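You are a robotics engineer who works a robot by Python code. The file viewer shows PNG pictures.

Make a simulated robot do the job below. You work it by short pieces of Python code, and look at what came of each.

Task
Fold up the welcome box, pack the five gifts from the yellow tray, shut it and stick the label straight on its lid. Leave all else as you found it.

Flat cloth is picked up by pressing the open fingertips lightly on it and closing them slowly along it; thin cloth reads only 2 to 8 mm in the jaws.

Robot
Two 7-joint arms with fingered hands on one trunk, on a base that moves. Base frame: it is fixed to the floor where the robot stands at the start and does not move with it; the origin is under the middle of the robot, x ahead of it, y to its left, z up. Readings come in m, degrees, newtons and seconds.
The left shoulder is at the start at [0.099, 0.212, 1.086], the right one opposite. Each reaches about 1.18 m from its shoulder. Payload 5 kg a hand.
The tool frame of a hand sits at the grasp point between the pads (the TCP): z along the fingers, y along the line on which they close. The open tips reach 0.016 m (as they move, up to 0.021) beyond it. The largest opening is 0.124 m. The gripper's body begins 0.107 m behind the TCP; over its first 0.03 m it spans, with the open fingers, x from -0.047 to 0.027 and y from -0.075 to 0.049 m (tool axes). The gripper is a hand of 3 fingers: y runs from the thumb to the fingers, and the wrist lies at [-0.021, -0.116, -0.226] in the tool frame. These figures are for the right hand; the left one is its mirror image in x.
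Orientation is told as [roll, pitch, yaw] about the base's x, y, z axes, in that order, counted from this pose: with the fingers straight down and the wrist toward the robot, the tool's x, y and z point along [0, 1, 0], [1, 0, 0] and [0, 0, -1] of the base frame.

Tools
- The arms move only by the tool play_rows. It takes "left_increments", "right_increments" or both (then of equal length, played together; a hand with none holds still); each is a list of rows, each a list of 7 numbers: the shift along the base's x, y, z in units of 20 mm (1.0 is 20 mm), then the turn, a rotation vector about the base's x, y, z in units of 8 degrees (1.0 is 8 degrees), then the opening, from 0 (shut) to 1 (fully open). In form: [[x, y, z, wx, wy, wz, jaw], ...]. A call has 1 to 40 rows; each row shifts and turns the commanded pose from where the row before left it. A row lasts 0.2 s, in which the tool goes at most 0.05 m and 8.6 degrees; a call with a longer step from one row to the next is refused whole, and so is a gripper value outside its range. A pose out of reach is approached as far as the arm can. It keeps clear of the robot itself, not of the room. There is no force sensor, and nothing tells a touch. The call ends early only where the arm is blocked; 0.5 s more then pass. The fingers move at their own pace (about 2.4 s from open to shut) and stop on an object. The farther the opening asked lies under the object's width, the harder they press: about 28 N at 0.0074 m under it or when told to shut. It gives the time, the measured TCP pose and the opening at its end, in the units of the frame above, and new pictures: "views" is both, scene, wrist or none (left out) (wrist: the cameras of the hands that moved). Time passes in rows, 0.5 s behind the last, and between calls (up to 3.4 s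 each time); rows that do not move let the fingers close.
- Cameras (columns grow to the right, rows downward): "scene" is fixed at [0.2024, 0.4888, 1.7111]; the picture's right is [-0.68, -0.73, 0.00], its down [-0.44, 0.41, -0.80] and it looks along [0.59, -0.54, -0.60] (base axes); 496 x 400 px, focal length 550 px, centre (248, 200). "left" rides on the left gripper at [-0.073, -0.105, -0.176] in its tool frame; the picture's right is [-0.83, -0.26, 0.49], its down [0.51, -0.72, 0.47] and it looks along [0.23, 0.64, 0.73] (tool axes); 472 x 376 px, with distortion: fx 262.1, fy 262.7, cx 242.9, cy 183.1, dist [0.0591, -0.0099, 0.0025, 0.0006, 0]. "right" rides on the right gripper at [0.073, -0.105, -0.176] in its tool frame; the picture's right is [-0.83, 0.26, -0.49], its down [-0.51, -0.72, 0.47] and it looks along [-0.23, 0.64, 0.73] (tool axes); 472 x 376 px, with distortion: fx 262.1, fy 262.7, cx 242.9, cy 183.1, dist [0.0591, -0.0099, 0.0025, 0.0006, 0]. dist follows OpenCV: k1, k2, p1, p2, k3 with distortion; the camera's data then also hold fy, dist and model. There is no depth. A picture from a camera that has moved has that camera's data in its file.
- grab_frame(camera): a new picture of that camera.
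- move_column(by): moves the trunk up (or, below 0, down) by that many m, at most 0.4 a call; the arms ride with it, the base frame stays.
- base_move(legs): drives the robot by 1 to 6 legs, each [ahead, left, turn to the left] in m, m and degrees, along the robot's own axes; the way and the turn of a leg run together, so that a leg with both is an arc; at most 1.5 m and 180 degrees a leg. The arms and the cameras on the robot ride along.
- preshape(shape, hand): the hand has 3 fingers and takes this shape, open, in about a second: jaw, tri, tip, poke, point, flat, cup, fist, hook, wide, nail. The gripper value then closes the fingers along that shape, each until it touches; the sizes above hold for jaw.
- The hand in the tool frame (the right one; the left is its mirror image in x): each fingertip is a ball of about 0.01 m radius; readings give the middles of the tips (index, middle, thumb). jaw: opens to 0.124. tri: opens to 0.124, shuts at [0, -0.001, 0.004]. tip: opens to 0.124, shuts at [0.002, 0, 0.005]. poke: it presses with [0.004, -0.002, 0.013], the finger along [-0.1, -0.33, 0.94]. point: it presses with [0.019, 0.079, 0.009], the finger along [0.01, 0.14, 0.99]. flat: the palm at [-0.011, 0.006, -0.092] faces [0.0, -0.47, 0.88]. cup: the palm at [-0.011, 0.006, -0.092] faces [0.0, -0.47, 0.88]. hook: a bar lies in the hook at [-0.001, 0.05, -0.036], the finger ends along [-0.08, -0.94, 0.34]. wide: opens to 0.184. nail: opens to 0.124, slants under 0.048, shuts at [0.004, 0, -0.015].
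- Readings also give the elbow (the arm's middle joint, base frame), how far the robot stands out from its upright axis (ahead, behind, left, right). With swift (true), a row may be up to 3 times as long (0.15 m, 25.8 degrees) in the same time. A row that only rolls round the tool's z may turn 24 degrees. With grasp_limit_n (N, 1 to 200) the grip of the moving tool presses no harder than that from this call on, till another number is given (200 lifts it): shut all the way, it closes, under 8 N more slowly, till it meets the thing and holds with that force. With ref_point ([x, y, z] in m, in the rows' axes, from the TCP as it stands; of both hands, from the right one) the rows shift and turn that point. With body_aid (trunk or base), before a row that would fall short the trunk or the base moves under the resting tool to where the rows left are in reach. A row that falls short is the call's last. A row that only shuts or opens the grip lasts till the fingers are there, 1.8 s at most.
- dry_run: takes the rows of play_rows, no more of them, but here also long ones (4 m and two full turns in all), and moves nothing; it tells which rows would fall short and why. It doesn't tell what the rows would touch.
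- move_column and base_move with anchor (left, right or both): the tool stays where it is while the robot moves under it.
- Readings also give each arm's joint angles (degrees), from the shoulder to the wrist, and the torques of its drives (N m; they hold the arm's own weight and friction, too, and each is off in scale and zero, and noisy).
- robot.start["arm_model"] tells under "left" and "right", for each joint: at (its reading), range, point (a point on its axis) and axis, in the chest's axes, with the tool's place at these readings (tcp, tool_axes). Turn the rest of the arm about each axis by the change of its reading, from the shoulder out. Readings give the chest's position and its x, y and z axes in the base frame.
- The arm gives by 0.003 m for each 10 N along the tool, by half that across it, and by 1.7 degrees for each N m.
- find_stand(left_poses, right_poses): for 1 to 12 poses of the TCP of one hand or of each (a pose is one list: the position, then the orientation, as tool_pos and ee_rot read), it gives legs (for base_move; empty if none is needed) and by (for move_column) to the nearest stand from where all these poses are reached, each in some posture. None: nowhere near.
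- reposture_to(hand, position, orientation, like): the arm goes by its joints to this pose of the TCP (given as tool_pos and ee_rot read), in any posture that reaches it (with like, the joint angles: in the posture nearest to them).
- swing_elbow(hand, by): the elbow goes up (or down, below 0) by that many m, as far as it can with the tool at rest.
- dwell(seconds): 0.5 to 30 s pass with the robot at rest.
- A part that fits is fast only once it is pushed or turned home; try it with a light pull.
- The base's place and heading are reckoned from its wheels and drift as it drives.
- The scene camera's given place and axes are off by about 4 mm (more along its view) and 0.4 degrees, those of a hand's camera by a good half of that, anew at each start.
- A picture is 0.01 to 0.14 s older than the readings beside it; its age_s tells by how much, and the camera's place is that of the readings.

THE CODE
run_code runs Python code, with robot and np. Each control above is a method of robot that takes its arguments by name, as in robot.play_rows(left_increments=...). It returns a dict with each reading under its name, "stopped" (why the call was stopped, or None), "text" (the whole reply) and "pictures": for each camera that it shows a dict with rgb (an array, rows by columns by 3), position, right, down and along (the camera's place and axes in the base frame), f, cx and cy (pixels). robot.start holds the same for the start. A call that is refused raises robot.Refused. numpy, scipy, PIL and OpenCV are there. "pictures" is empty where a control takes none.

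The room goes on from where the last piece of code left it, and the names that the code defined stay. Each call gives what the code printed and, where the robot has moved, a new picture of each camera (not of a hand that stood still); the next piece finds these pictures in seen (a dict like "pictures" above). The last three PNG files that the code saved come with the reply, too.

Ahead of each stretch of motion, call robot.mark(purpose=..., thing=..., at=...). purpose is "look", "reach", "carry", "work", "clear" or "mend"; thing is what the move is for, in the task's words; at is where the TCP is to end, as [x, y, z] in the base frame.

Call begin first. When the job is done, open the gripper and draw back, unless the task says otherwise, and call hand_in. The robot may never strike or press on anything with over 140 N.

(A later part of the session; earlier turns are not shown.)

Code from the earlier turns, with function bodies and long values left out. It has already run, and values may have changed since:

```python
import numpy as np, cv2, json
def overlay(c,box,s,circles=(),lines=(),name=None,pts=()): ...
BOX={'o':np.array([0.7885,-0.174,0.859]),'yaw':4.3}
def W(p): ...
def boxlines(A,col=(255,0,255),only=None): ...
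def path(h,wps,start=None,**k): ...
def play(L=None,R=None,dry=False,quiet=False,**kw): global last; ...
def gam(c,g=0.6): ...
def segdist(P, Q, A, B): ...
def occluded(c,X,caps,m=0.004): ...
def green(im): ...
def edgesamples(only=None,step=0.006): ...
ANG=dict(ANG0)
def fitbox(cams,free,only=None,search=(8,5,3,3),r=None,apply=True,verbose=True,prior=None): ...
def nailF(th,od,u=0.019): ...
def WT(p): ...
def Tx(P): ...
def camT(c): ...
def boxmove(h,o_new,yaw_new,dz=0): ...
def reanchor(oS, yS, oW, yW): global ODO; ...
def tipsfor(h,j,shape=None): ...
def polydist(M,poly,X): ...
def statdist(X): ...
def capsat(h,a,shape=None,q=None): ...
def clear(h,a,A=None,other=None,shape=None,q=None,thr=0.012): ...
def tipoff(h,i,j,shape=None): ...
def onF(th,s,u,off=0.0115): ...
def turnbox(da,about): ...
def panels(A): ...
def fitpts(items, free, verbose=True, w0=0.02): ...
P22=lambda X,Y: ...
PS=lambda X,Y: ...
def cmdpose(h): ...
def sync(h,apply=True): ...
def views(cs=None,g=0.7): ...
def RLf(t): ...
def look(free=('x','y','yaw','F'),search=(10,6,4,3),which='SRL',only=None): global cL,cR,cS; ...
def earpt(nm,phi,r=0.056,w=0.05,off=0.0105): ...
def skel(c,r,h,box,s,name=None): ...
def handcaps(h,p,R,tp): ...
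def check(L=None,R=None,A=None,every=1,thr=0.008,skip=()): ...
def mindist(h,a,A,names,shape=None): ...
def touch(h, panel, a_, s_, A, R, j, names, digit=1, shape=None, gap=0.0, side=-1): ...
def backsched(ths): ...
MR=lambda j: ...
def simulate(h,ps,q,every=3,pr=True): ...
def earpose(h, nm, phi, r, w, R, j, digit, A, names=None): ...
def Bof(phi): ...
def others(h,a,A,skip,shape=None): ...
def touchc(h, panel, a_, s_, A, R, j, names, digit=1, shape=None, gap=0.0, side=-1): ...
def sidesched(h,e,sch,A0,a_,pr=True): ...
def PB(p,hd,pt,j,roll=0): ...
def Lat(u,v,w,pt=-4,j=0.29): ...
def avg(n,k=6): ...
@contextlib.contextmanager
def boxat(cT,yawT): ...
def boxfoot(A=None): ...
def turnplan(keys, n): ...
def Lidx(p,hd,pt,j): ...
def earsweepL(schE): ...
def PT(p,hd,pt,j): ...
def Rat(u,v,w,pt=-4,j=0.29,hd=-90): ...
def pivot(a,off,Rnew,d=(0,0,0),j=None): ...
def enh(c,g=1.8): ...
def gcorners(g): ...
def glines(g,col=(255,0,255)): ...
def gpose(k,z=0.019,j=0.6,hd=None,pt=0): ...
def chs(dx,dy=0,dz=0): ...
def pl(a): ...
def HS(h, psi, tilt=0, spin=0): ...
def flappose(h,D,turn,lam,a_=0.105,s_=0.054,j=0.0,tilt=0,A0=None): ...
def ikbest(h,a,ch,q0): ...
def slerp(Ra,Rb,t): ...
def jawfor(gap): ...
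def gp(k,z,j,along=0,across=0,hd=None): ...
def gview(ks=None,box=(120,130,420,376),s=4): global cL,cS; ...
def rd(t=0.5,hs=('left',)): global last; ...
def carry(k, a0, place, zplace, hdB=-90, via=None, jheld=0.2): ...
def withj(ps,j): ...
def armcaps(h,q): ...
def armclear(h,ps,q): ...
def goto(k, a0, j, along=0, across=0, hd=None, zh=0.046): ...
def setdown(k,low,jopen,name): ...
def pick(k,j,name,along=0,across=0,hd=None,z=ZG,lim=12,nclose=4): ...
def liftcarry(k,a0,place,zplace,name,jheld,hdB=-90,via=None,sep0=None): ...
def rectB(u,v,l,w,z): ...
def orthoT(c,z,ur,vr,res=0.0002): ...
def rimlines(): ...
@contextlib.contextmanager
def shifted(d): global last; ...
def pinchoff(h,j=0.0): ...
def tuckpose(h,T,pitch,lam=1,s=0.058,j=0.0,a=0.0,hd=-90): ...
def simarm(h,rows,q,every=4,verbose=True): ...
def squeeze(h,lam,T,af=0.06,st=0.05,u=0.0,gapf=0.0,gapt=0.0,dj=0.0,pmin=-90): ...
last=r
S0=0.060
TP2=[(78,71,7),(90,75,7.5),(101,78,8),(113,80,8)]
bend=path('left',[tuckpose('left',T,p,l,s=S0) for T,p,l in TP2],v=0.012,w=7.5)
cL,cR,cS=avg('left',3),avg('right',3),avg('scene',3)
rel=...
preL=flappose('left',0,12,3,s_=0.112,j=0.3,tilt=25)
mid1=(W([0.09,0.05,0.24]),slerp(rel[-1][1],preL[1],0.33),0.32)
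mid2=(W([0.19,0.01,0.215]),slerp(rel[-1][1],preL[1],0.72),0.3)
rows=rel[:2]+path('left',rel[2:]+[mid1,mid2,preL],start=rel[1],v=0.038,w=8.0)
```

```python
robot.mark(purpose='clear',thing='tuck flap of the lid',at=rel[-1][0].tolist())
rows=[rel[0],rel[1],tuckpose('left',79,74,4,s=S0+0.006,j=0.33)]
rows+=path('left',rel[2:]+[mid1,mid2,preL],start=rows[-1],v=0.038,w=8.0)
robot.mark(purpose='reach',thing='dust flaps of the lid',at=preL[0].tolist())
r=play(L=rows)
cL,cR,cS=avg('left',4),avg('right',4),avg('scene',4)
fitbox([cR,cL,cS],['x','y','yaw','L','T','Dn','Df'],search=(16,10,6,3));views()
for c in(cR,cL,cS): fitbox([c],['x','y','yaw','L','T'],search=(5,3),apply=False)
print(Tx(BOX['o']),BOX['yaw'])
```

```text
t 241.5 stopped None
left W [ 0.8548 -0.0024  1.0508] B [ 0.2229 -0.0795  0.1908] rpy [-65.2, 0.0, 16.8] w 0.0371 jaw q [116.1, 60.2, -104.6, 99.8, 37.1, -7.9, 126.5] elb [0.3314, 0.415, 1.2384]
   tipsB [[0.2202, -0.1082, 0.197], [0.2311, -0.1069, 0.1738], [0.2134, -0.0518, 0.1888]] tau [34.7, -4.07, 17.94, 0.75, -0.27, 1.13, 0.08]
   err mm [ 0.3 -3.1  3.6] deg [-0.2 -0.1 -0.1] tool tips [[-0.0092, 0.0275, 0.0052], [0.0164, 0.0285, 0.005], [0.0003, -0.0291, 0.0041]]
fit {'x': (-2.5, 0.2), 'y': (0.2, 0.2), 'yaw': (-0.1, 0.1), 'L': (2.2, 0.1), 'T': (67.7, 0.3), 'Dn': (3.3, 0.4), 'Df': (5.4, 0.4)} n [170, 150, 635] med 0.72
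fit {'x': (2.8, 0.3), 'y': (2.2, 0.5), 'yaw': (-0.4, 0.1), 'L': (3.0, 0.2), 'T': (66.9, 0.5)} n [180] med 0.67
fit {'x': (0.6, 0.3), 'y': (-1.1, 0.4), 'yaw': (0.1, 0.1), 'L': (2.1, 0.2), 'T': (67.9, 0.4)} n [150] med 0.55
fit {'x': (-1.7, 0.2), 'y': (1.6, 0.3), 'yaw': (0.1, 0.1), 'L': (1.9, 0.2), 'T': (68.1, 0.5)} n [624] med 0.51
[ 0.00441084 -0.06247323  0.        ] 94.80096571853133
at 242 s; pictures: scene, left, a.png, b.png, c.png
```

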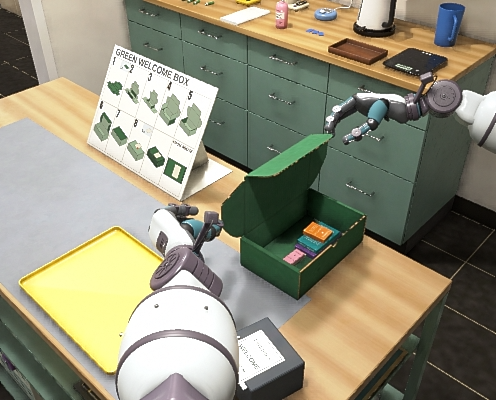

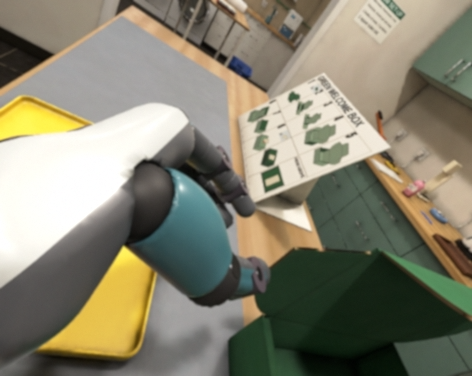

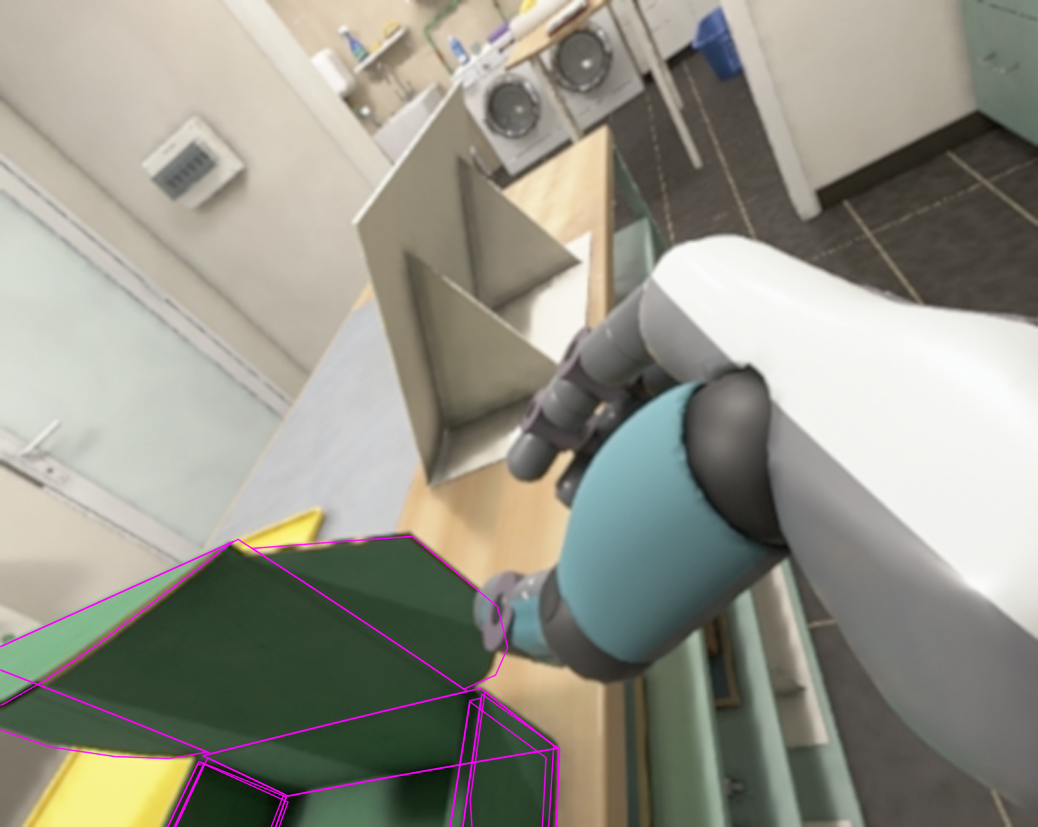

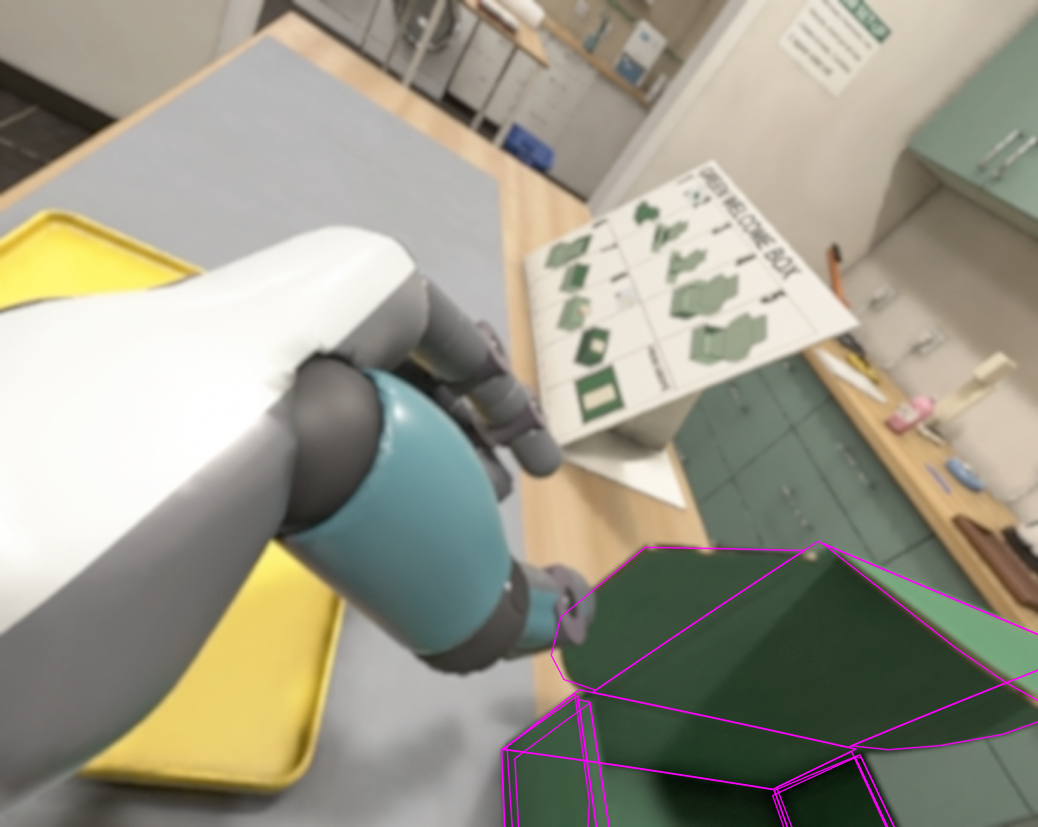

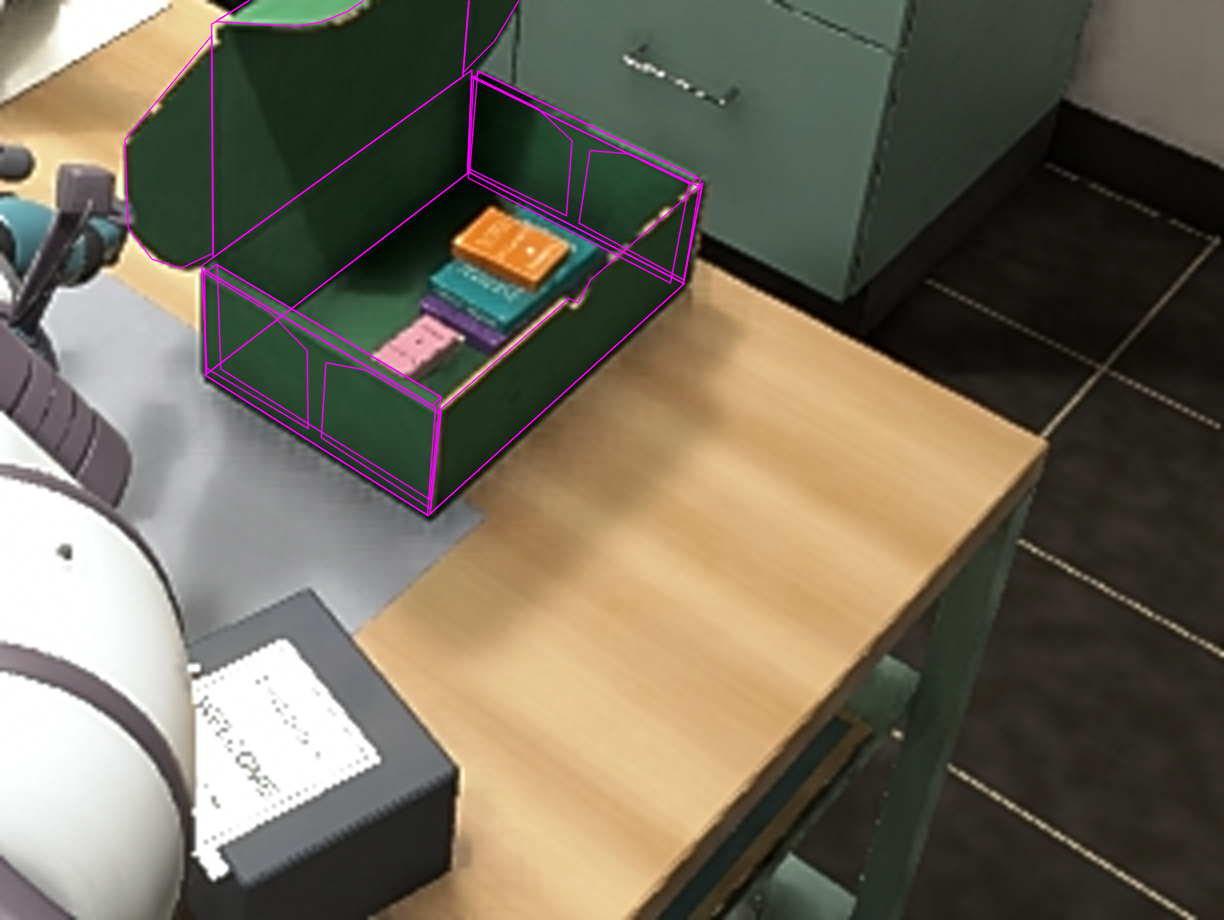

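```python
fitbox([cR,cL],['x','y','yaw','L','T','Dn','Df'],search=(5,3))
FP=[(2,12,2,29),(9,21,2,29),(20,31,2.5,29),(32,41,3,29),(46,50,4,28),(60,56,5.5,27),(74,61,7,26),(88,63,9,25),(100,64,11,24)]
FP2=[(100,64,19,20),(99,64,27,15),(98,64,35,10),(97,64,42,7),(96,64,48,5)]
AF,SF=0.105,0.055
RW={h:[flappose(h,D,t,l,AF,SF,tilt=ti) for D,t,l,ti in FP+FP2] for h in('left','right')}
APP={h:path(h,[(RW[h][0][0],RW[h][0][1],0.2)],n=4) for h in RW}
check(L=APP['left']+RW['left'],R=APP['right']+RW['right'],A=[{}]*4+[{'Dn':D,'Df':D,'L':l,'T':68} for D,t,l,ti in FP+FP2],thr=0.015)
for h in RW: print(h,simarm(h,APP[h]+RW[h],np.array(last[h+'_joint angles']),every=2))
FR={h:path(h,RW[h][1:len(FP)],start=RW[h][0],v=0.016,w=7.0,n=12) for h in RW}
play(L=APP['left']+FR['left']+RW['left'][len(FP):],R=APP['right']+FR['right']+RW['right'][len(FP):],dry=True);
```

```text
fit {'x': (0.9, 0.2), 'y': (-0.9, 0.2), 'yaw': (-0.1, 0.1), 'L': (2.3, 0.1), 'T': (67.5, 0.3), 'Dn': (4.5, 0.4), 'Df': (4.8, 0.6)} n [173, 150] med 0.73
1  L {Df: (thb2, 10)} R {Dn: (thb2, 12)}
2  L {Df: (thb2, 8)} R {Dn: (thb2, 8)}
4  L {Df: (mid2, -1)} R {Dn: (mid2, -1)}
5  L {Df: (mid2, -2)} R {Dn: (mid2, -2)}
7  L {Df: (mid2, -1)} R {Dn: (mid2, -1)}
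8  L {Df: (thb2, -1)} R {Dn: (thb2, -1)}
11  L {Df: (idx2, -3)} R {Dn: (idx2, -3)}
12  L {Df: (idx2, -5)} R {Dn: (idx2, -5)}
14  L {Df: (idx2, -4)} R {Dn: (idx2, -4)}
16  L {Df: (idx2, -3)} R {Dn: (idx2, -3)}
17  L {eFf: (mid2, 14), Df: (idx2, -3), Sf: (mid2, 9), Rf: (mid2, 9), If: (mid2, 9)} R {eFn: (mid2, 14), Dn: (idx2, -3), Sn: (mid2, 9), Rn: (mid2, 9), In: (mid2, 9)}
rows 18 worst -5 ('left', [67.0, 34.0, -71.0, 117.0, -36.0, -90.0, 170.0], [0.34, 0.26, 0.94]) ('right', [43.0, 36.0, -38.0, 119.0, -34.0, -58.0, 154.0], [0.21, -0.67, 0.87])
   0 [116.0, 60.0, -104.0, 100.0, 37.0, -9.0, 127.0] e 0.0 elb [0.34, 0.41, 1.24] wr [0.68, 0.16, 1.13] clr 0.122
   2 [116.0, 56.0, -103.0, 101.0, 36.0, -15.0, 127.0] e 0.0 elb [0.36, 0.4, 1.24] wr [0.69, 0.12, 1.14] clr 0.13
   4 [116.0, 56.0, -103.0, 101.0, 36.0, -16.0, 127.0] e 0.0 elb [0.36, 0.39, 1.24] wr [0.69, 0.11, 1.14] clr 0.132
   6 [104.0, 55.0, -88.0, 113.0, 17.0, -46.0, 146.0] e 0.0 elb [0.36, 0.39, 1.18] wr [0.62, 0.04, 1.14] clr 0.131
   8 [101.0, 48.0, -86.0, 119.0, 9.0, -76.0, 159.0] e 0.0 elb [0.4, 0.35, 1.16] wr [0.58, -0.05, 1.13] clr 0.135
   10 [99.0, 41.0, -86.0, 119.0, 5.0, -93.0, 165.0] e 0.0 elb [0.43, 0.3, 1.13] wr [0.56, -0.12, 1.12] clr 0.131
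   12 [98.0, 36.0, -87.0, 118.0, 2.0, -99.0, 168.0] e 0.0 elb [0.45, 0.27, 1.12] wr [0.55, -0.16, 1.11] clr 0.121
   14 [86.0, 37.0, -82.0, 120.0, -14.0, -98.0, 170.0] e 0.0 elb [0.42, 0.28, 1.05] wr [0.52, -0.16, 1.05] clr 0.077
   16 [72.0, 35.0, -74.0, 118.0, -31.0, -92.0, 170.0] e 0.0 elb [0.36, 0.27, 0.97] wr [0.5, -0.15, 0.99] clr 0.058
   17 [67.0, 34.0, -71.0, 117.0, -36.0, -90.0, 170.0] e 0.0 elb [0.34, 0.26, 0.94] wr [0.5, -0.15, 0.97] clr 0.04
left (array([ 67.06462467,  34.48762548, -70.57170034, 117.44630079,
       -36.20854982, -89.63887364, 170.        ]), {'margin': 2, 'err': np.float64(0.0001), 'clear': np.float64(0.04), 'dq': 16})
   0 [75.0, 51.0, -41.0, 85.0, 98.0, -38.0, 38.0] e 0.0 elb [0.32, -0.76, 1.06] wr [0.74, -0.64, 1.13] clr 0.301
   2 [78.0, 50.0, -45.0, 87.0, 91.0, -37.0, 45.0] e 0.0 elb [0.34, -0.75, 1.06] wr [0.74, -0.6, 1.14] clr 0.282
   4 [78.0, 49.0, -46.0, 88.0, 89.0, -38.0, 46.0] e 0.0 elb [0.34, -0.75, 1.06] wr [0.74, -0.59, 1.14] clr 0.277
   6 [72.0, 52.0, -44.0, 103.0, 45.0, -39.0, 95.0] e 0.0 elb [0.31, -0.77, 1.05] wr [0.67, -0.53, 1.14] clr 0.244
   8 [65.0, 45.0, -38.0, 114.0, 15.0, -60.0, 119.0] e 0.0 elb [0.3, -0.73, 0.99] wr [0.61, -0.45, 1.13] clr 0.198
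   10 [62.0, 39.0, -38.0, 119.0, 0.0, -74.0, 128.0] e 0.0 elb [0.31, -0.69, 0.95] wr [0.58, -0.38, 1.12] clr 0.156
   12 [61.0, 35.0, -40.0, 120.0, -7.0, -77.0, 131.0] e 0.0 elb [0.31, -0.66, 0.93] wr [0.57, -0.34, 1.11] clr 0.131
   14 [53.0, 36.0, -39.0, 121.0, -18.0, -69.0, 141.0] e 0.0 elb [0.27, -0.67, 0.9] wr [0.53, -0.35, 1.05] clr 0.096
   16 [46.0, 36.0, -38.0, 120.0, -30.0, -60.0, 151.0] e 0.0 elb [0.22, -0.67, 0.88] wr [0.52, -0.36, 0.99] clr 0.052
   17 [43.0, 36.0, -38.0, 119.0, -34.0, -58.0, 154.0] e 0.0 elb [0.21, -0.67, 0.87] wr [0.51, -0.36, 0.97] clr 0.037
right (array([ 43.44617627,  35.53434786, -37.55293217, 119.21621659,
       -33.86027316, -57.93135488, 154.44194869]), {'margin': 18, 'err': np.float64(0.0002), 'clear': np.float64(0.037), 'dq': 24})
21 rows: every row is in reach
left fingertips at the last pose, as now bent (base frame): [[0.763, -0.104, 0.984], [0.762, -0.102, 0.959], [0.741, -0.156, 0.975]]
right fingertips at the last pose, as now bent (base frame): [[0.785, -0.363, 0.982], [0.783, -0.364, 0.958], [0.753, -0.314, 0.974]]
at 242 s; pictures: scene
```

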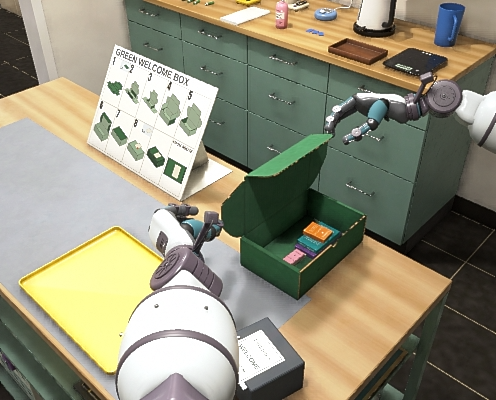

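```python
SF=0.052
FP[0]=(4,12,2.3,28)
RW={h:[flappose(h,D,t,l,AF,SF,tilt=ti) for D,t,l,ti in FP+FP2] for h in('left','right')}
APP={h:path(h,[(RW[h][0][0],RW[h][0][1],0.2)],n=4)+[RW[h][0]]*4 for h in RW}
robot.mark(purpose='reach',thing='dust flaps of the lid',at=RW['left'][0][0].tolist())
r=play(L=APP['left'],R=APP['right'],grasp_limit_n=11)
cL,cR,cS=avg('left',3),avg('right',3),avg('scene',3)
fitbox([cR,cL,cS],['L','T','Dn','Df'],search=(10,6,3));views()
```

```text
t 244.6 stopped None
left W [ 0.8553 -0.0609  1.0473] B [ 0.1655 -0.0763  0.1873] rpy [-61.9, 0.0, 16.8] w 0.0017 jaw q [113.9, 55.9, -100.5, 101.8, 35.3, -16.5, 126.9] elb [0.3602, 0.3941, 1.2287]
   tipsB [[0.1588, -0.0834, 0.1936], [0.1709, -0.0851, 0.172], [0.1599, -0.0649, 0.1861]] tau [36.93, -2.08, 18.13, 0.3, -0.45, 0.81, 0.15]
right W [ 0.8832 -0.3909  1.0479] B [-0.1657 -0.077   0.1879] rpy [61.9, 0.0, -7.4] w 0.0013 jaw q [77.9, 49.4, -45.6, 88.4, 89.2, -36.7, 46.8] elb [0.3388, -0.7518, 1.0634]
   tipsB [[-0.1587, -0.0851, 0.1935], [-0.1714, -0.0858, 0.1732], [-0.1605, -0.0671, 0.1873]] tau [38.71, 14.7, 16.48, 5.22, 0.4, 1.83, 0.12]
   err mm [-0.5 -0.5 -0.5] deg [0.1 0.  0.1] tool tips [[-0.0093, 0.0055, 0.0041], [0.0151, 0.0097, 0.0041], [-0.0004, -0.0123, 0.0033]]
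   err mm [0.1 0.2 0.1] deg [-0.1  0.  -0.1] tool tips [[0.009, 0.0064, 0.0049], [-0.0147, 0.0098, 0.0037], [0.0009, -0.0108, 0.0029]]
fit {'L': (2.0, 0.1), 'T': (68.0, 0.2), 'Dn': (5.4, 0.5), 'Df': (6.7, 0.5)} n [177, 169, 539] med 0.8
at 245 s; pictures: scene, right, left, a.png, b.png, c.png
```

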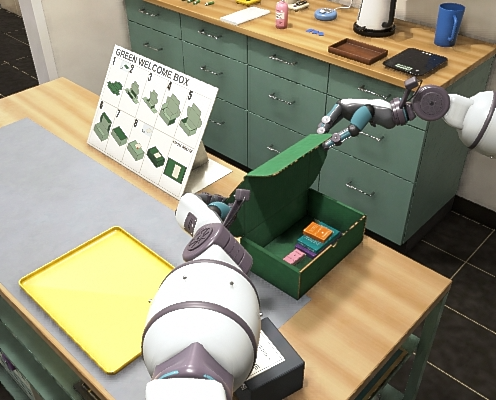

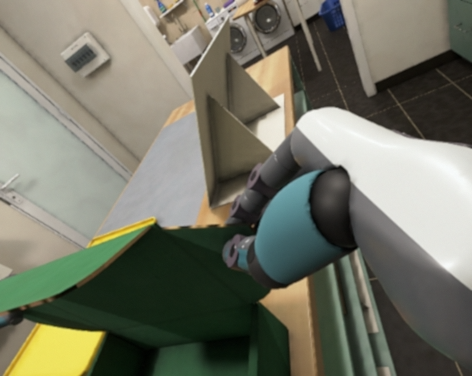

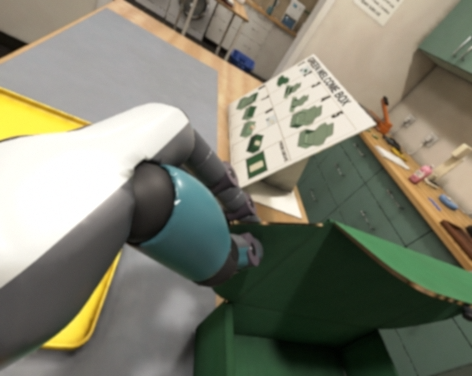

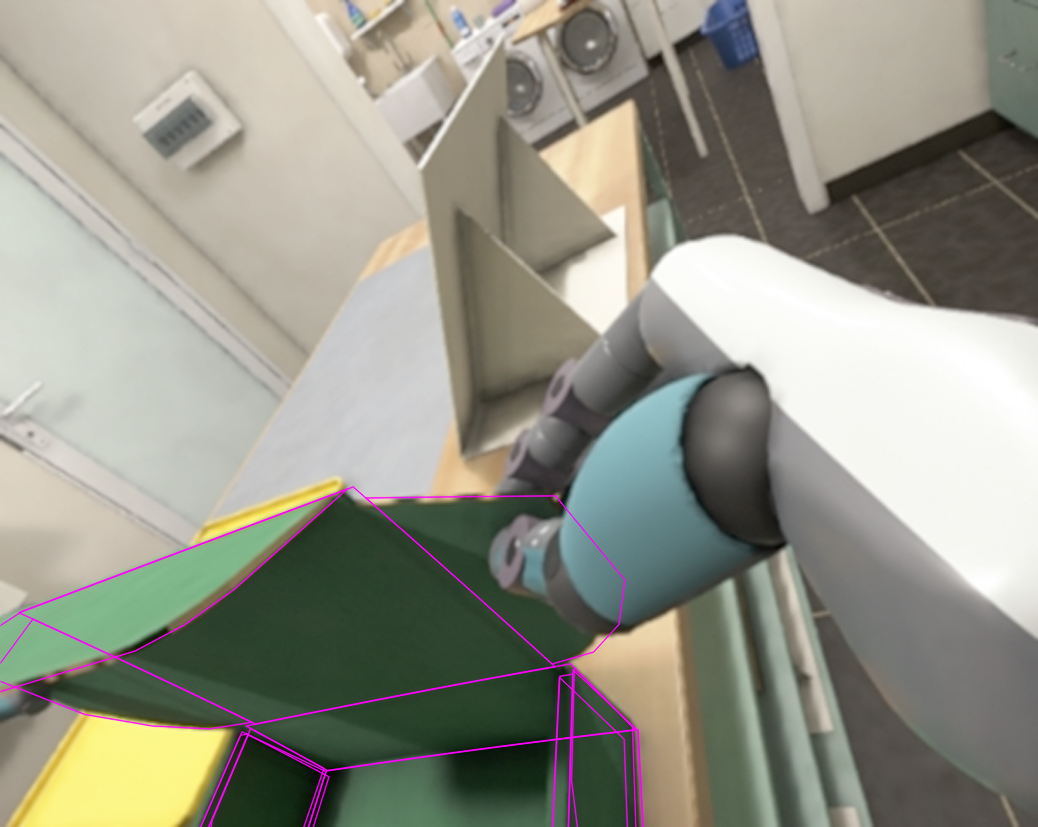

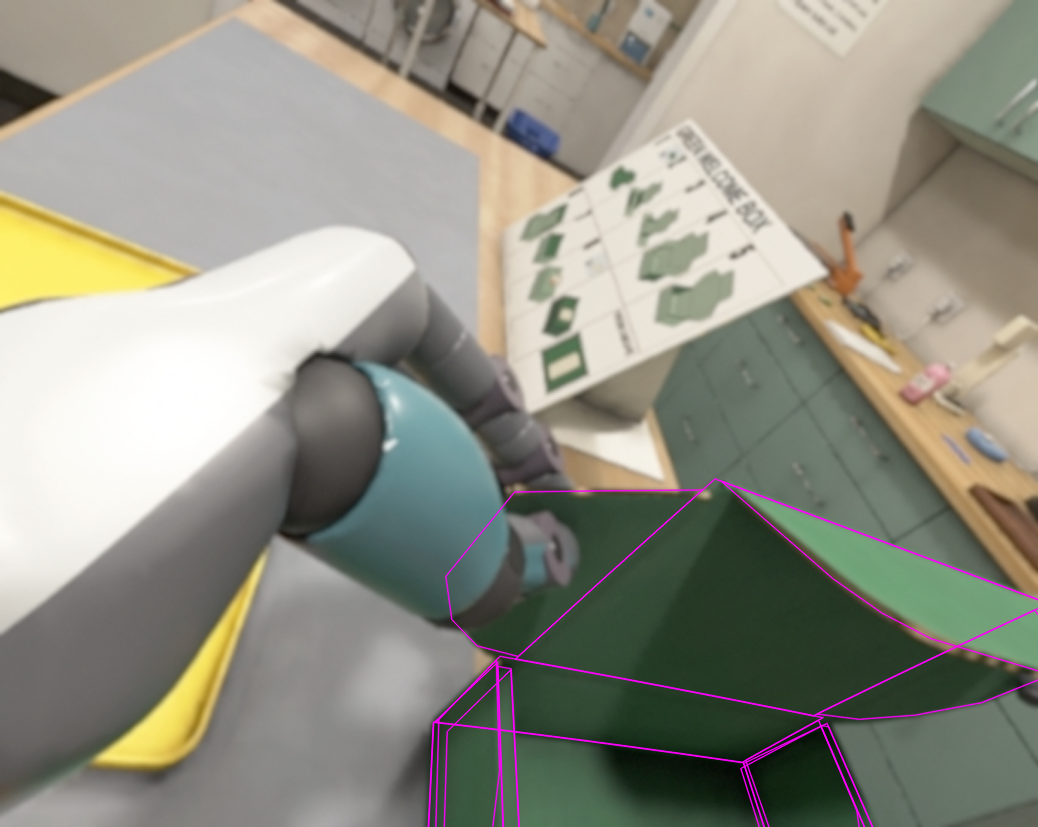

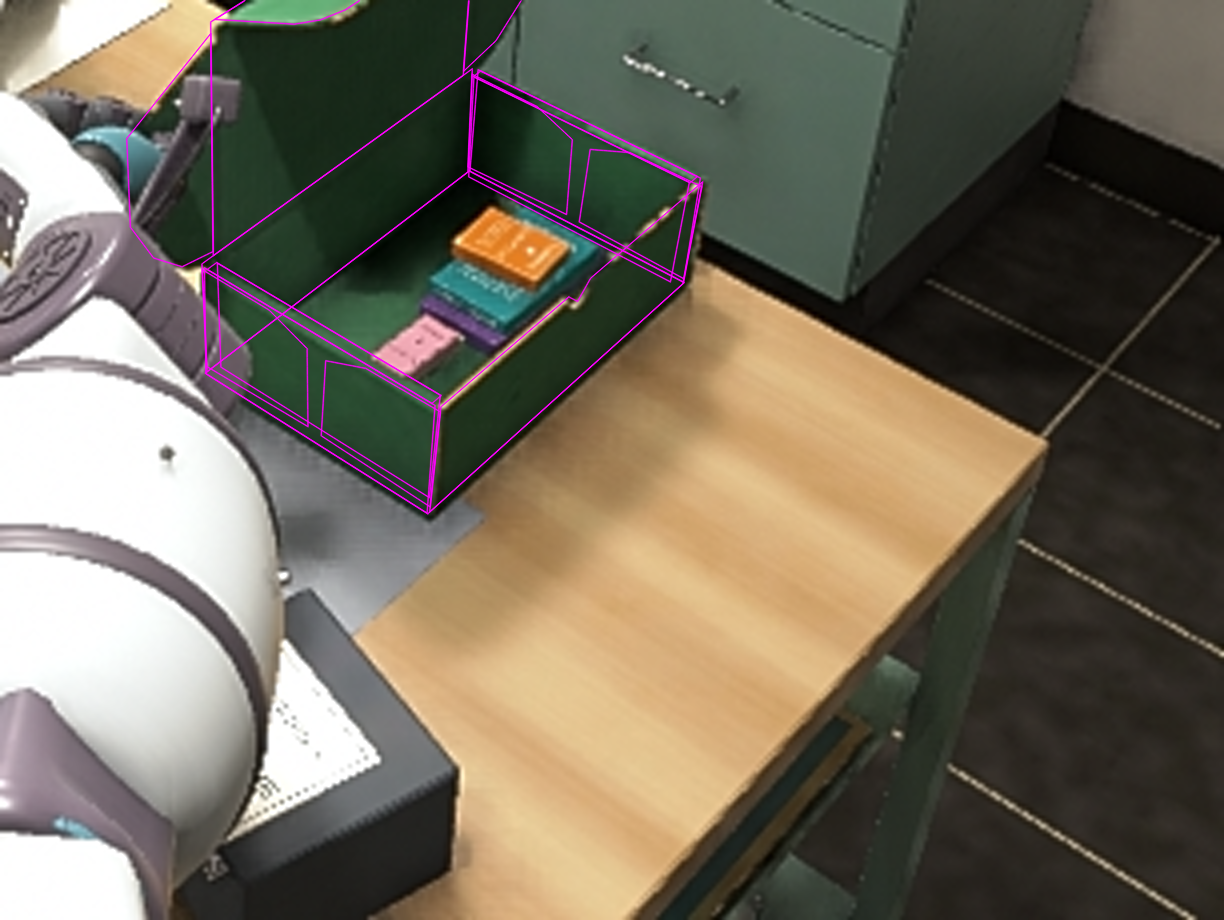

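```python
FR={h:path(h,RW[h][1:6],v=0.016,w=7.0,n=8) for h in RW}
robot.mark(purpose='work',thing='dust flaps of the lid',at=RW['left'][len(FP)-1][0].tolist())
r=play(L=FR['left'],R=FR['right'])
ANG.update(Dn=58,Df=58,L=5.5)
cL,cR,cS=avg('left',3),avg('right',3),avg('scene',3)
fitbox([cR,cL,cS],['x','y','yaw','L','Dn','Df'],search=(14,10,6,3));views()
```

```text
t 246.7 stopped None
left W [ 0.8086 -0.0887  1.0452] B [ 0.1416 -0.0275  0.1852] rpy [-63.0, 0.0, 61.2] w 0.0016 jaw q [93.6, 43.8, -78.9, 119.0, 5.2, -86.1, 157.7] elb [0.406, 0.3262, 1.1129]
   tipsB [[0.1425, -0.0389, 0.1912], [0.1496, -0.0295, 0.17], [0.1313, -0.0242, 0.1845]] tau [34.24, -0.75, 15.4, 5.47, -1.39, 1.07, -0.02]
right W [ 0.8304 -0.3701  1.0472] B [-0.1407 -0.0261  0.1872] rpy [63.6, -0.2, -51.4] w 0.0003 jaw q [62.8, 41.8, -37.5, 116.9, 6.3, -67.3, 124.5] elb [0.3057, -0.7087, 0.9665]
   tipsB [[-0.1433, -0.0373, 0.1918], [-0.1486, -0.0276, 0.1723], [-0.13, -0.0226, 0.1867]] tau [30.54, 10.79, 10.9, 7.57, -0.58, 1.63, -0.07]
   err mm [-0.3  2.4  0.4] deg [0.  0.  0.5] tool tips [[-0.0094, 0.0071, 0.0053], [0.0148, 0.0078, 0.0045], [-0.0007, -0.0104, 0.0029]]
   err mm [-1.3 -1.6  2.4] deg [ 0.2 -0.6 -0.1] tool tips [[0.0076, 0.0085, 0.005], [-0.0148, 0.0074, 0.0038], [0.0009, -0.0108, 0.0029]]
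fit {'x': (-3.1, 0.5), 'y': (3.1, 0.2), 'yaw': (-0.3, 0.2), 'L': (3.0, 0.1), 'Dn': (55.3, 0.6), 'Df': (64.4, 0.7)} n [81, 120, 251] med 0.93
at 247 s; pictures: scene, right, left, a.png, b.png, c.png
```

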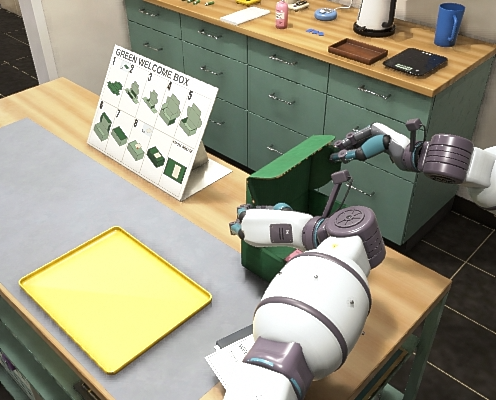

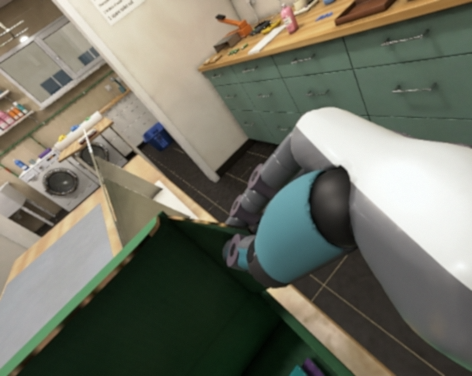

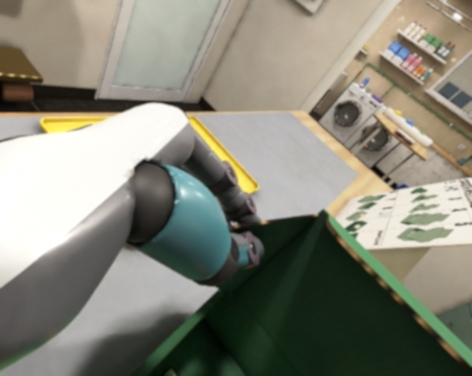

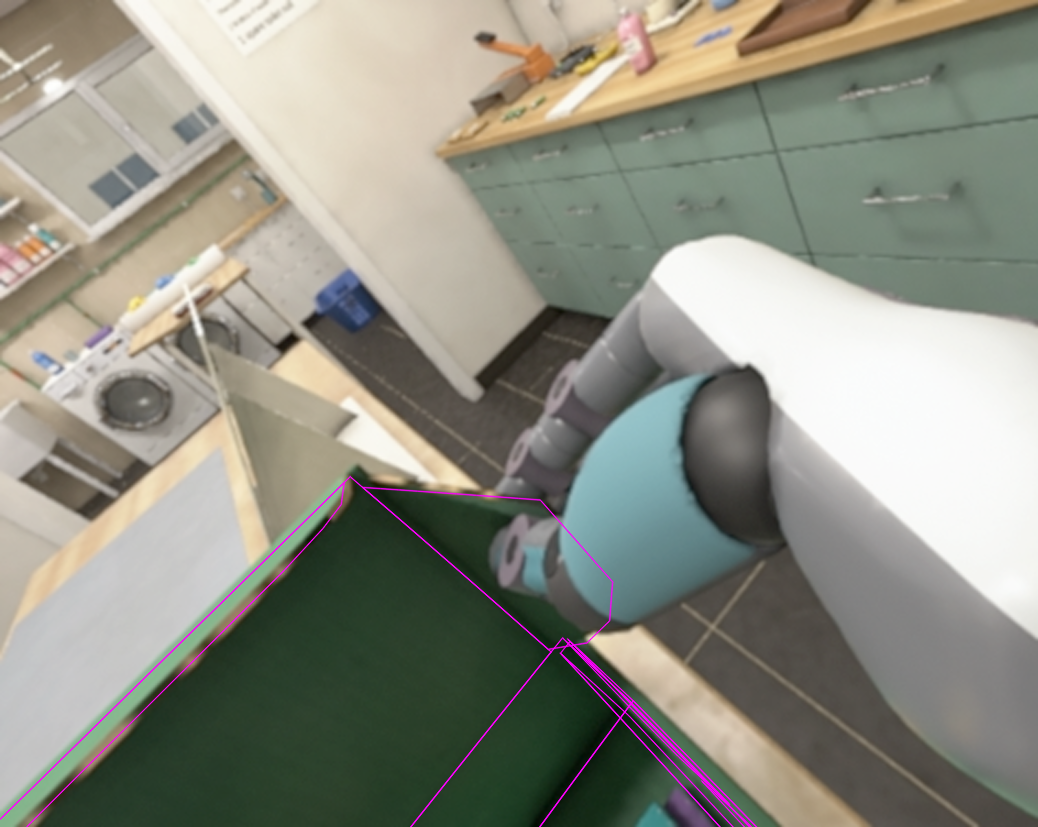

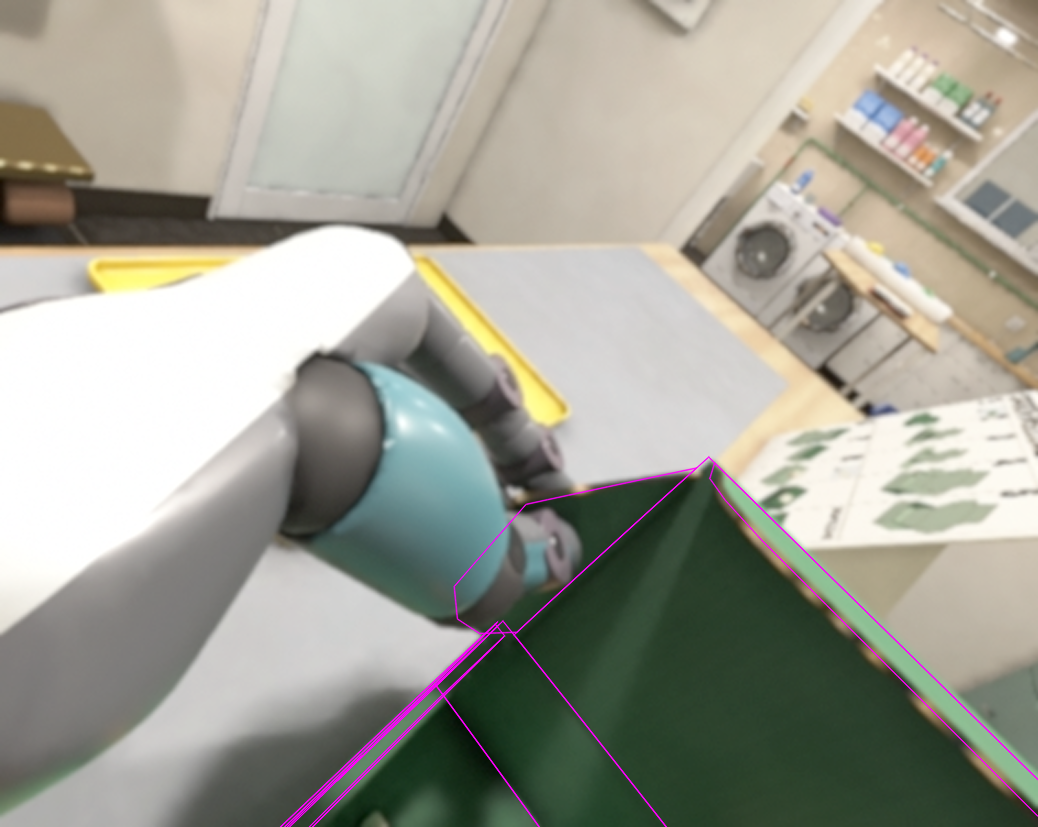

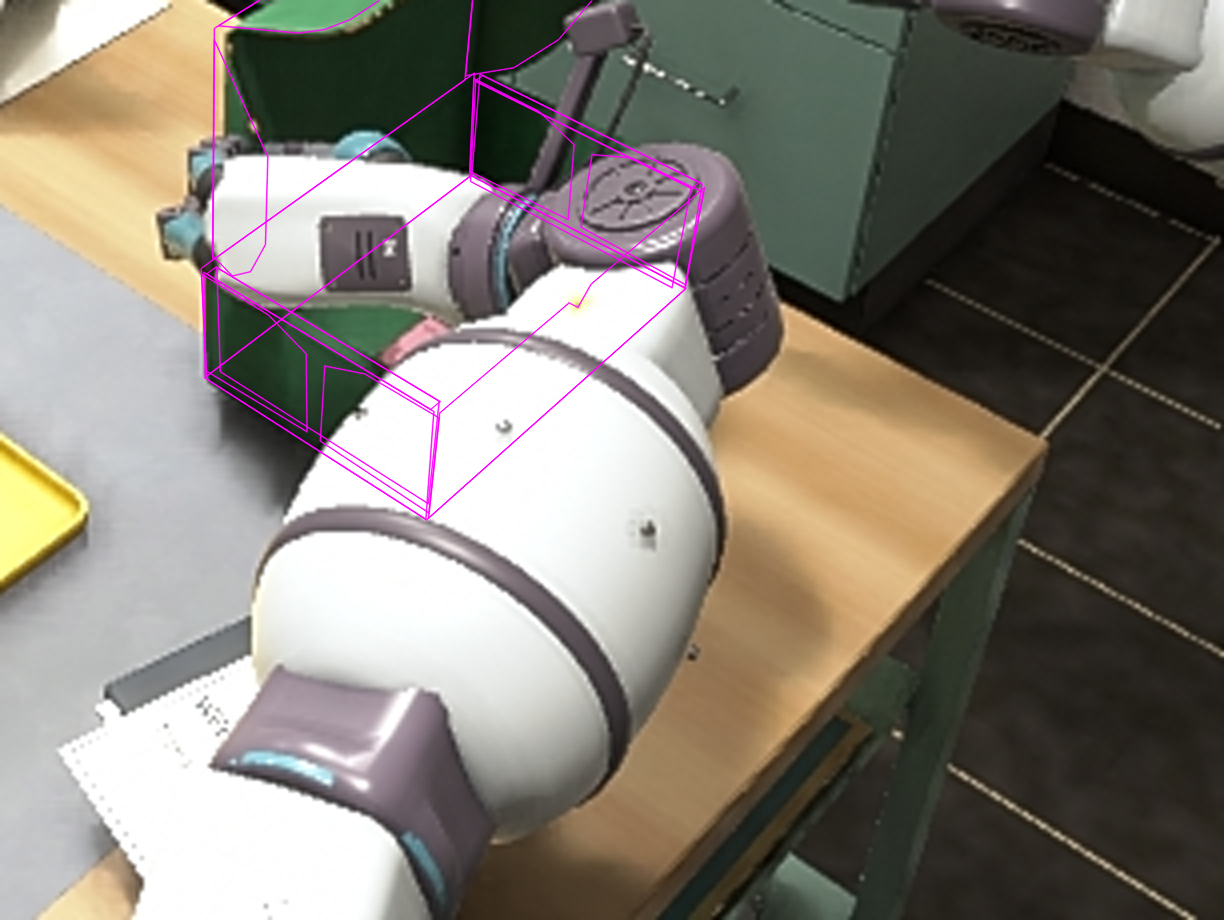

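```python
BOX['o']=BOX['o']+[0.0031,-0.0031,0];BOX['yaw']+=0.3
FR={h:path(h,RW[h][6:9],v=0.012,w=7.0,n=5) for h in RW}
r=play(L=FR['left'],R=FR['right'])
ANG.update(Dn=95,Df=95,L=11)
cL,cR,cS=avg('left',3),avg('right',3),avg('scene',3)
fitbox([cR,cL,cS],['L','Dn','Df'],search=(14,10,6,3))
overlay(gam(cR,0.55),(100,150,400,376),4,lines=boxlines(ANG),name='a.png');overlay(gam(cL,0.55),(100,150,400,376),4,lines=boxlines(ANG),name='b.png');overlay(gam(cS,0.7),(220,120,400,310),6,lines=boxlines(ANG),name='c.png')
```

```text
t 248.2 stopped None
left W [ 0.7954 -0.1217  1.0418] B [ 0.1098 -0.0116  0.1818] rpy [-66.5, 0.0, 70.1] w 0.0011 jaw q [84.7, 34.4, -71.7, 117.6, -6.0, -99.4, 156.8] elb [0.42, 0.2607, 1.0405]
   tipsB [[0.1166, -0.0237, 0.1883], [0.1172, -0.012, 0.1663], [0.0981, -0.0098, 0.1833]] tau [30.94, -9.55, 9.63, 8.8, 0.3, 3.69, -0.44]
right W [ 0.8119 -0.3406  1.0424] B [-0.1097 -0.0102  0.1824] rpy [66.6, -0.2, -60.4] w 0.0006 jaw q [60.8, 35.3, -39.7, 119.5, -7.4, -77.7, 131.6] elb [0.3134, -0.663, 0.9331]
   tipsB [[-0.116, -0.0229, 0.1872], [-0.1175, -0.0112, 0.1673], [-0.0983, -0.0087, 0.1824]] tau [29.02, 3.26, 5.9, 11.48, 0.75, 2.94, -0.27]
   err mm [-0.3  5.9  3.5] deg [-0.2 -0.5  1.4] tool tips [[-0.0092, 0.0112, 0.0049], [0.0153, 0.0069, 0.0037], [-0.0027, -0.0114, 0.0024]]
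   err mm [-0.9 -6.   4.1] deg [ 0.1 -0.6 -1.1] tool tips [[0.0079, 0.0111, 0.0062], [-0.0148, 0.0074, 0.0038], [0.0014, -0.011, 0.0032]]
fit {'L': (8.0, 0.1), 'Dn': (94.1, 0.5), 'Df': (95.3, 0.5)} n [64, 147, 418] med 1.08
at 248 s; pictures: scene, right, left, a.png, b.png, c.png
```

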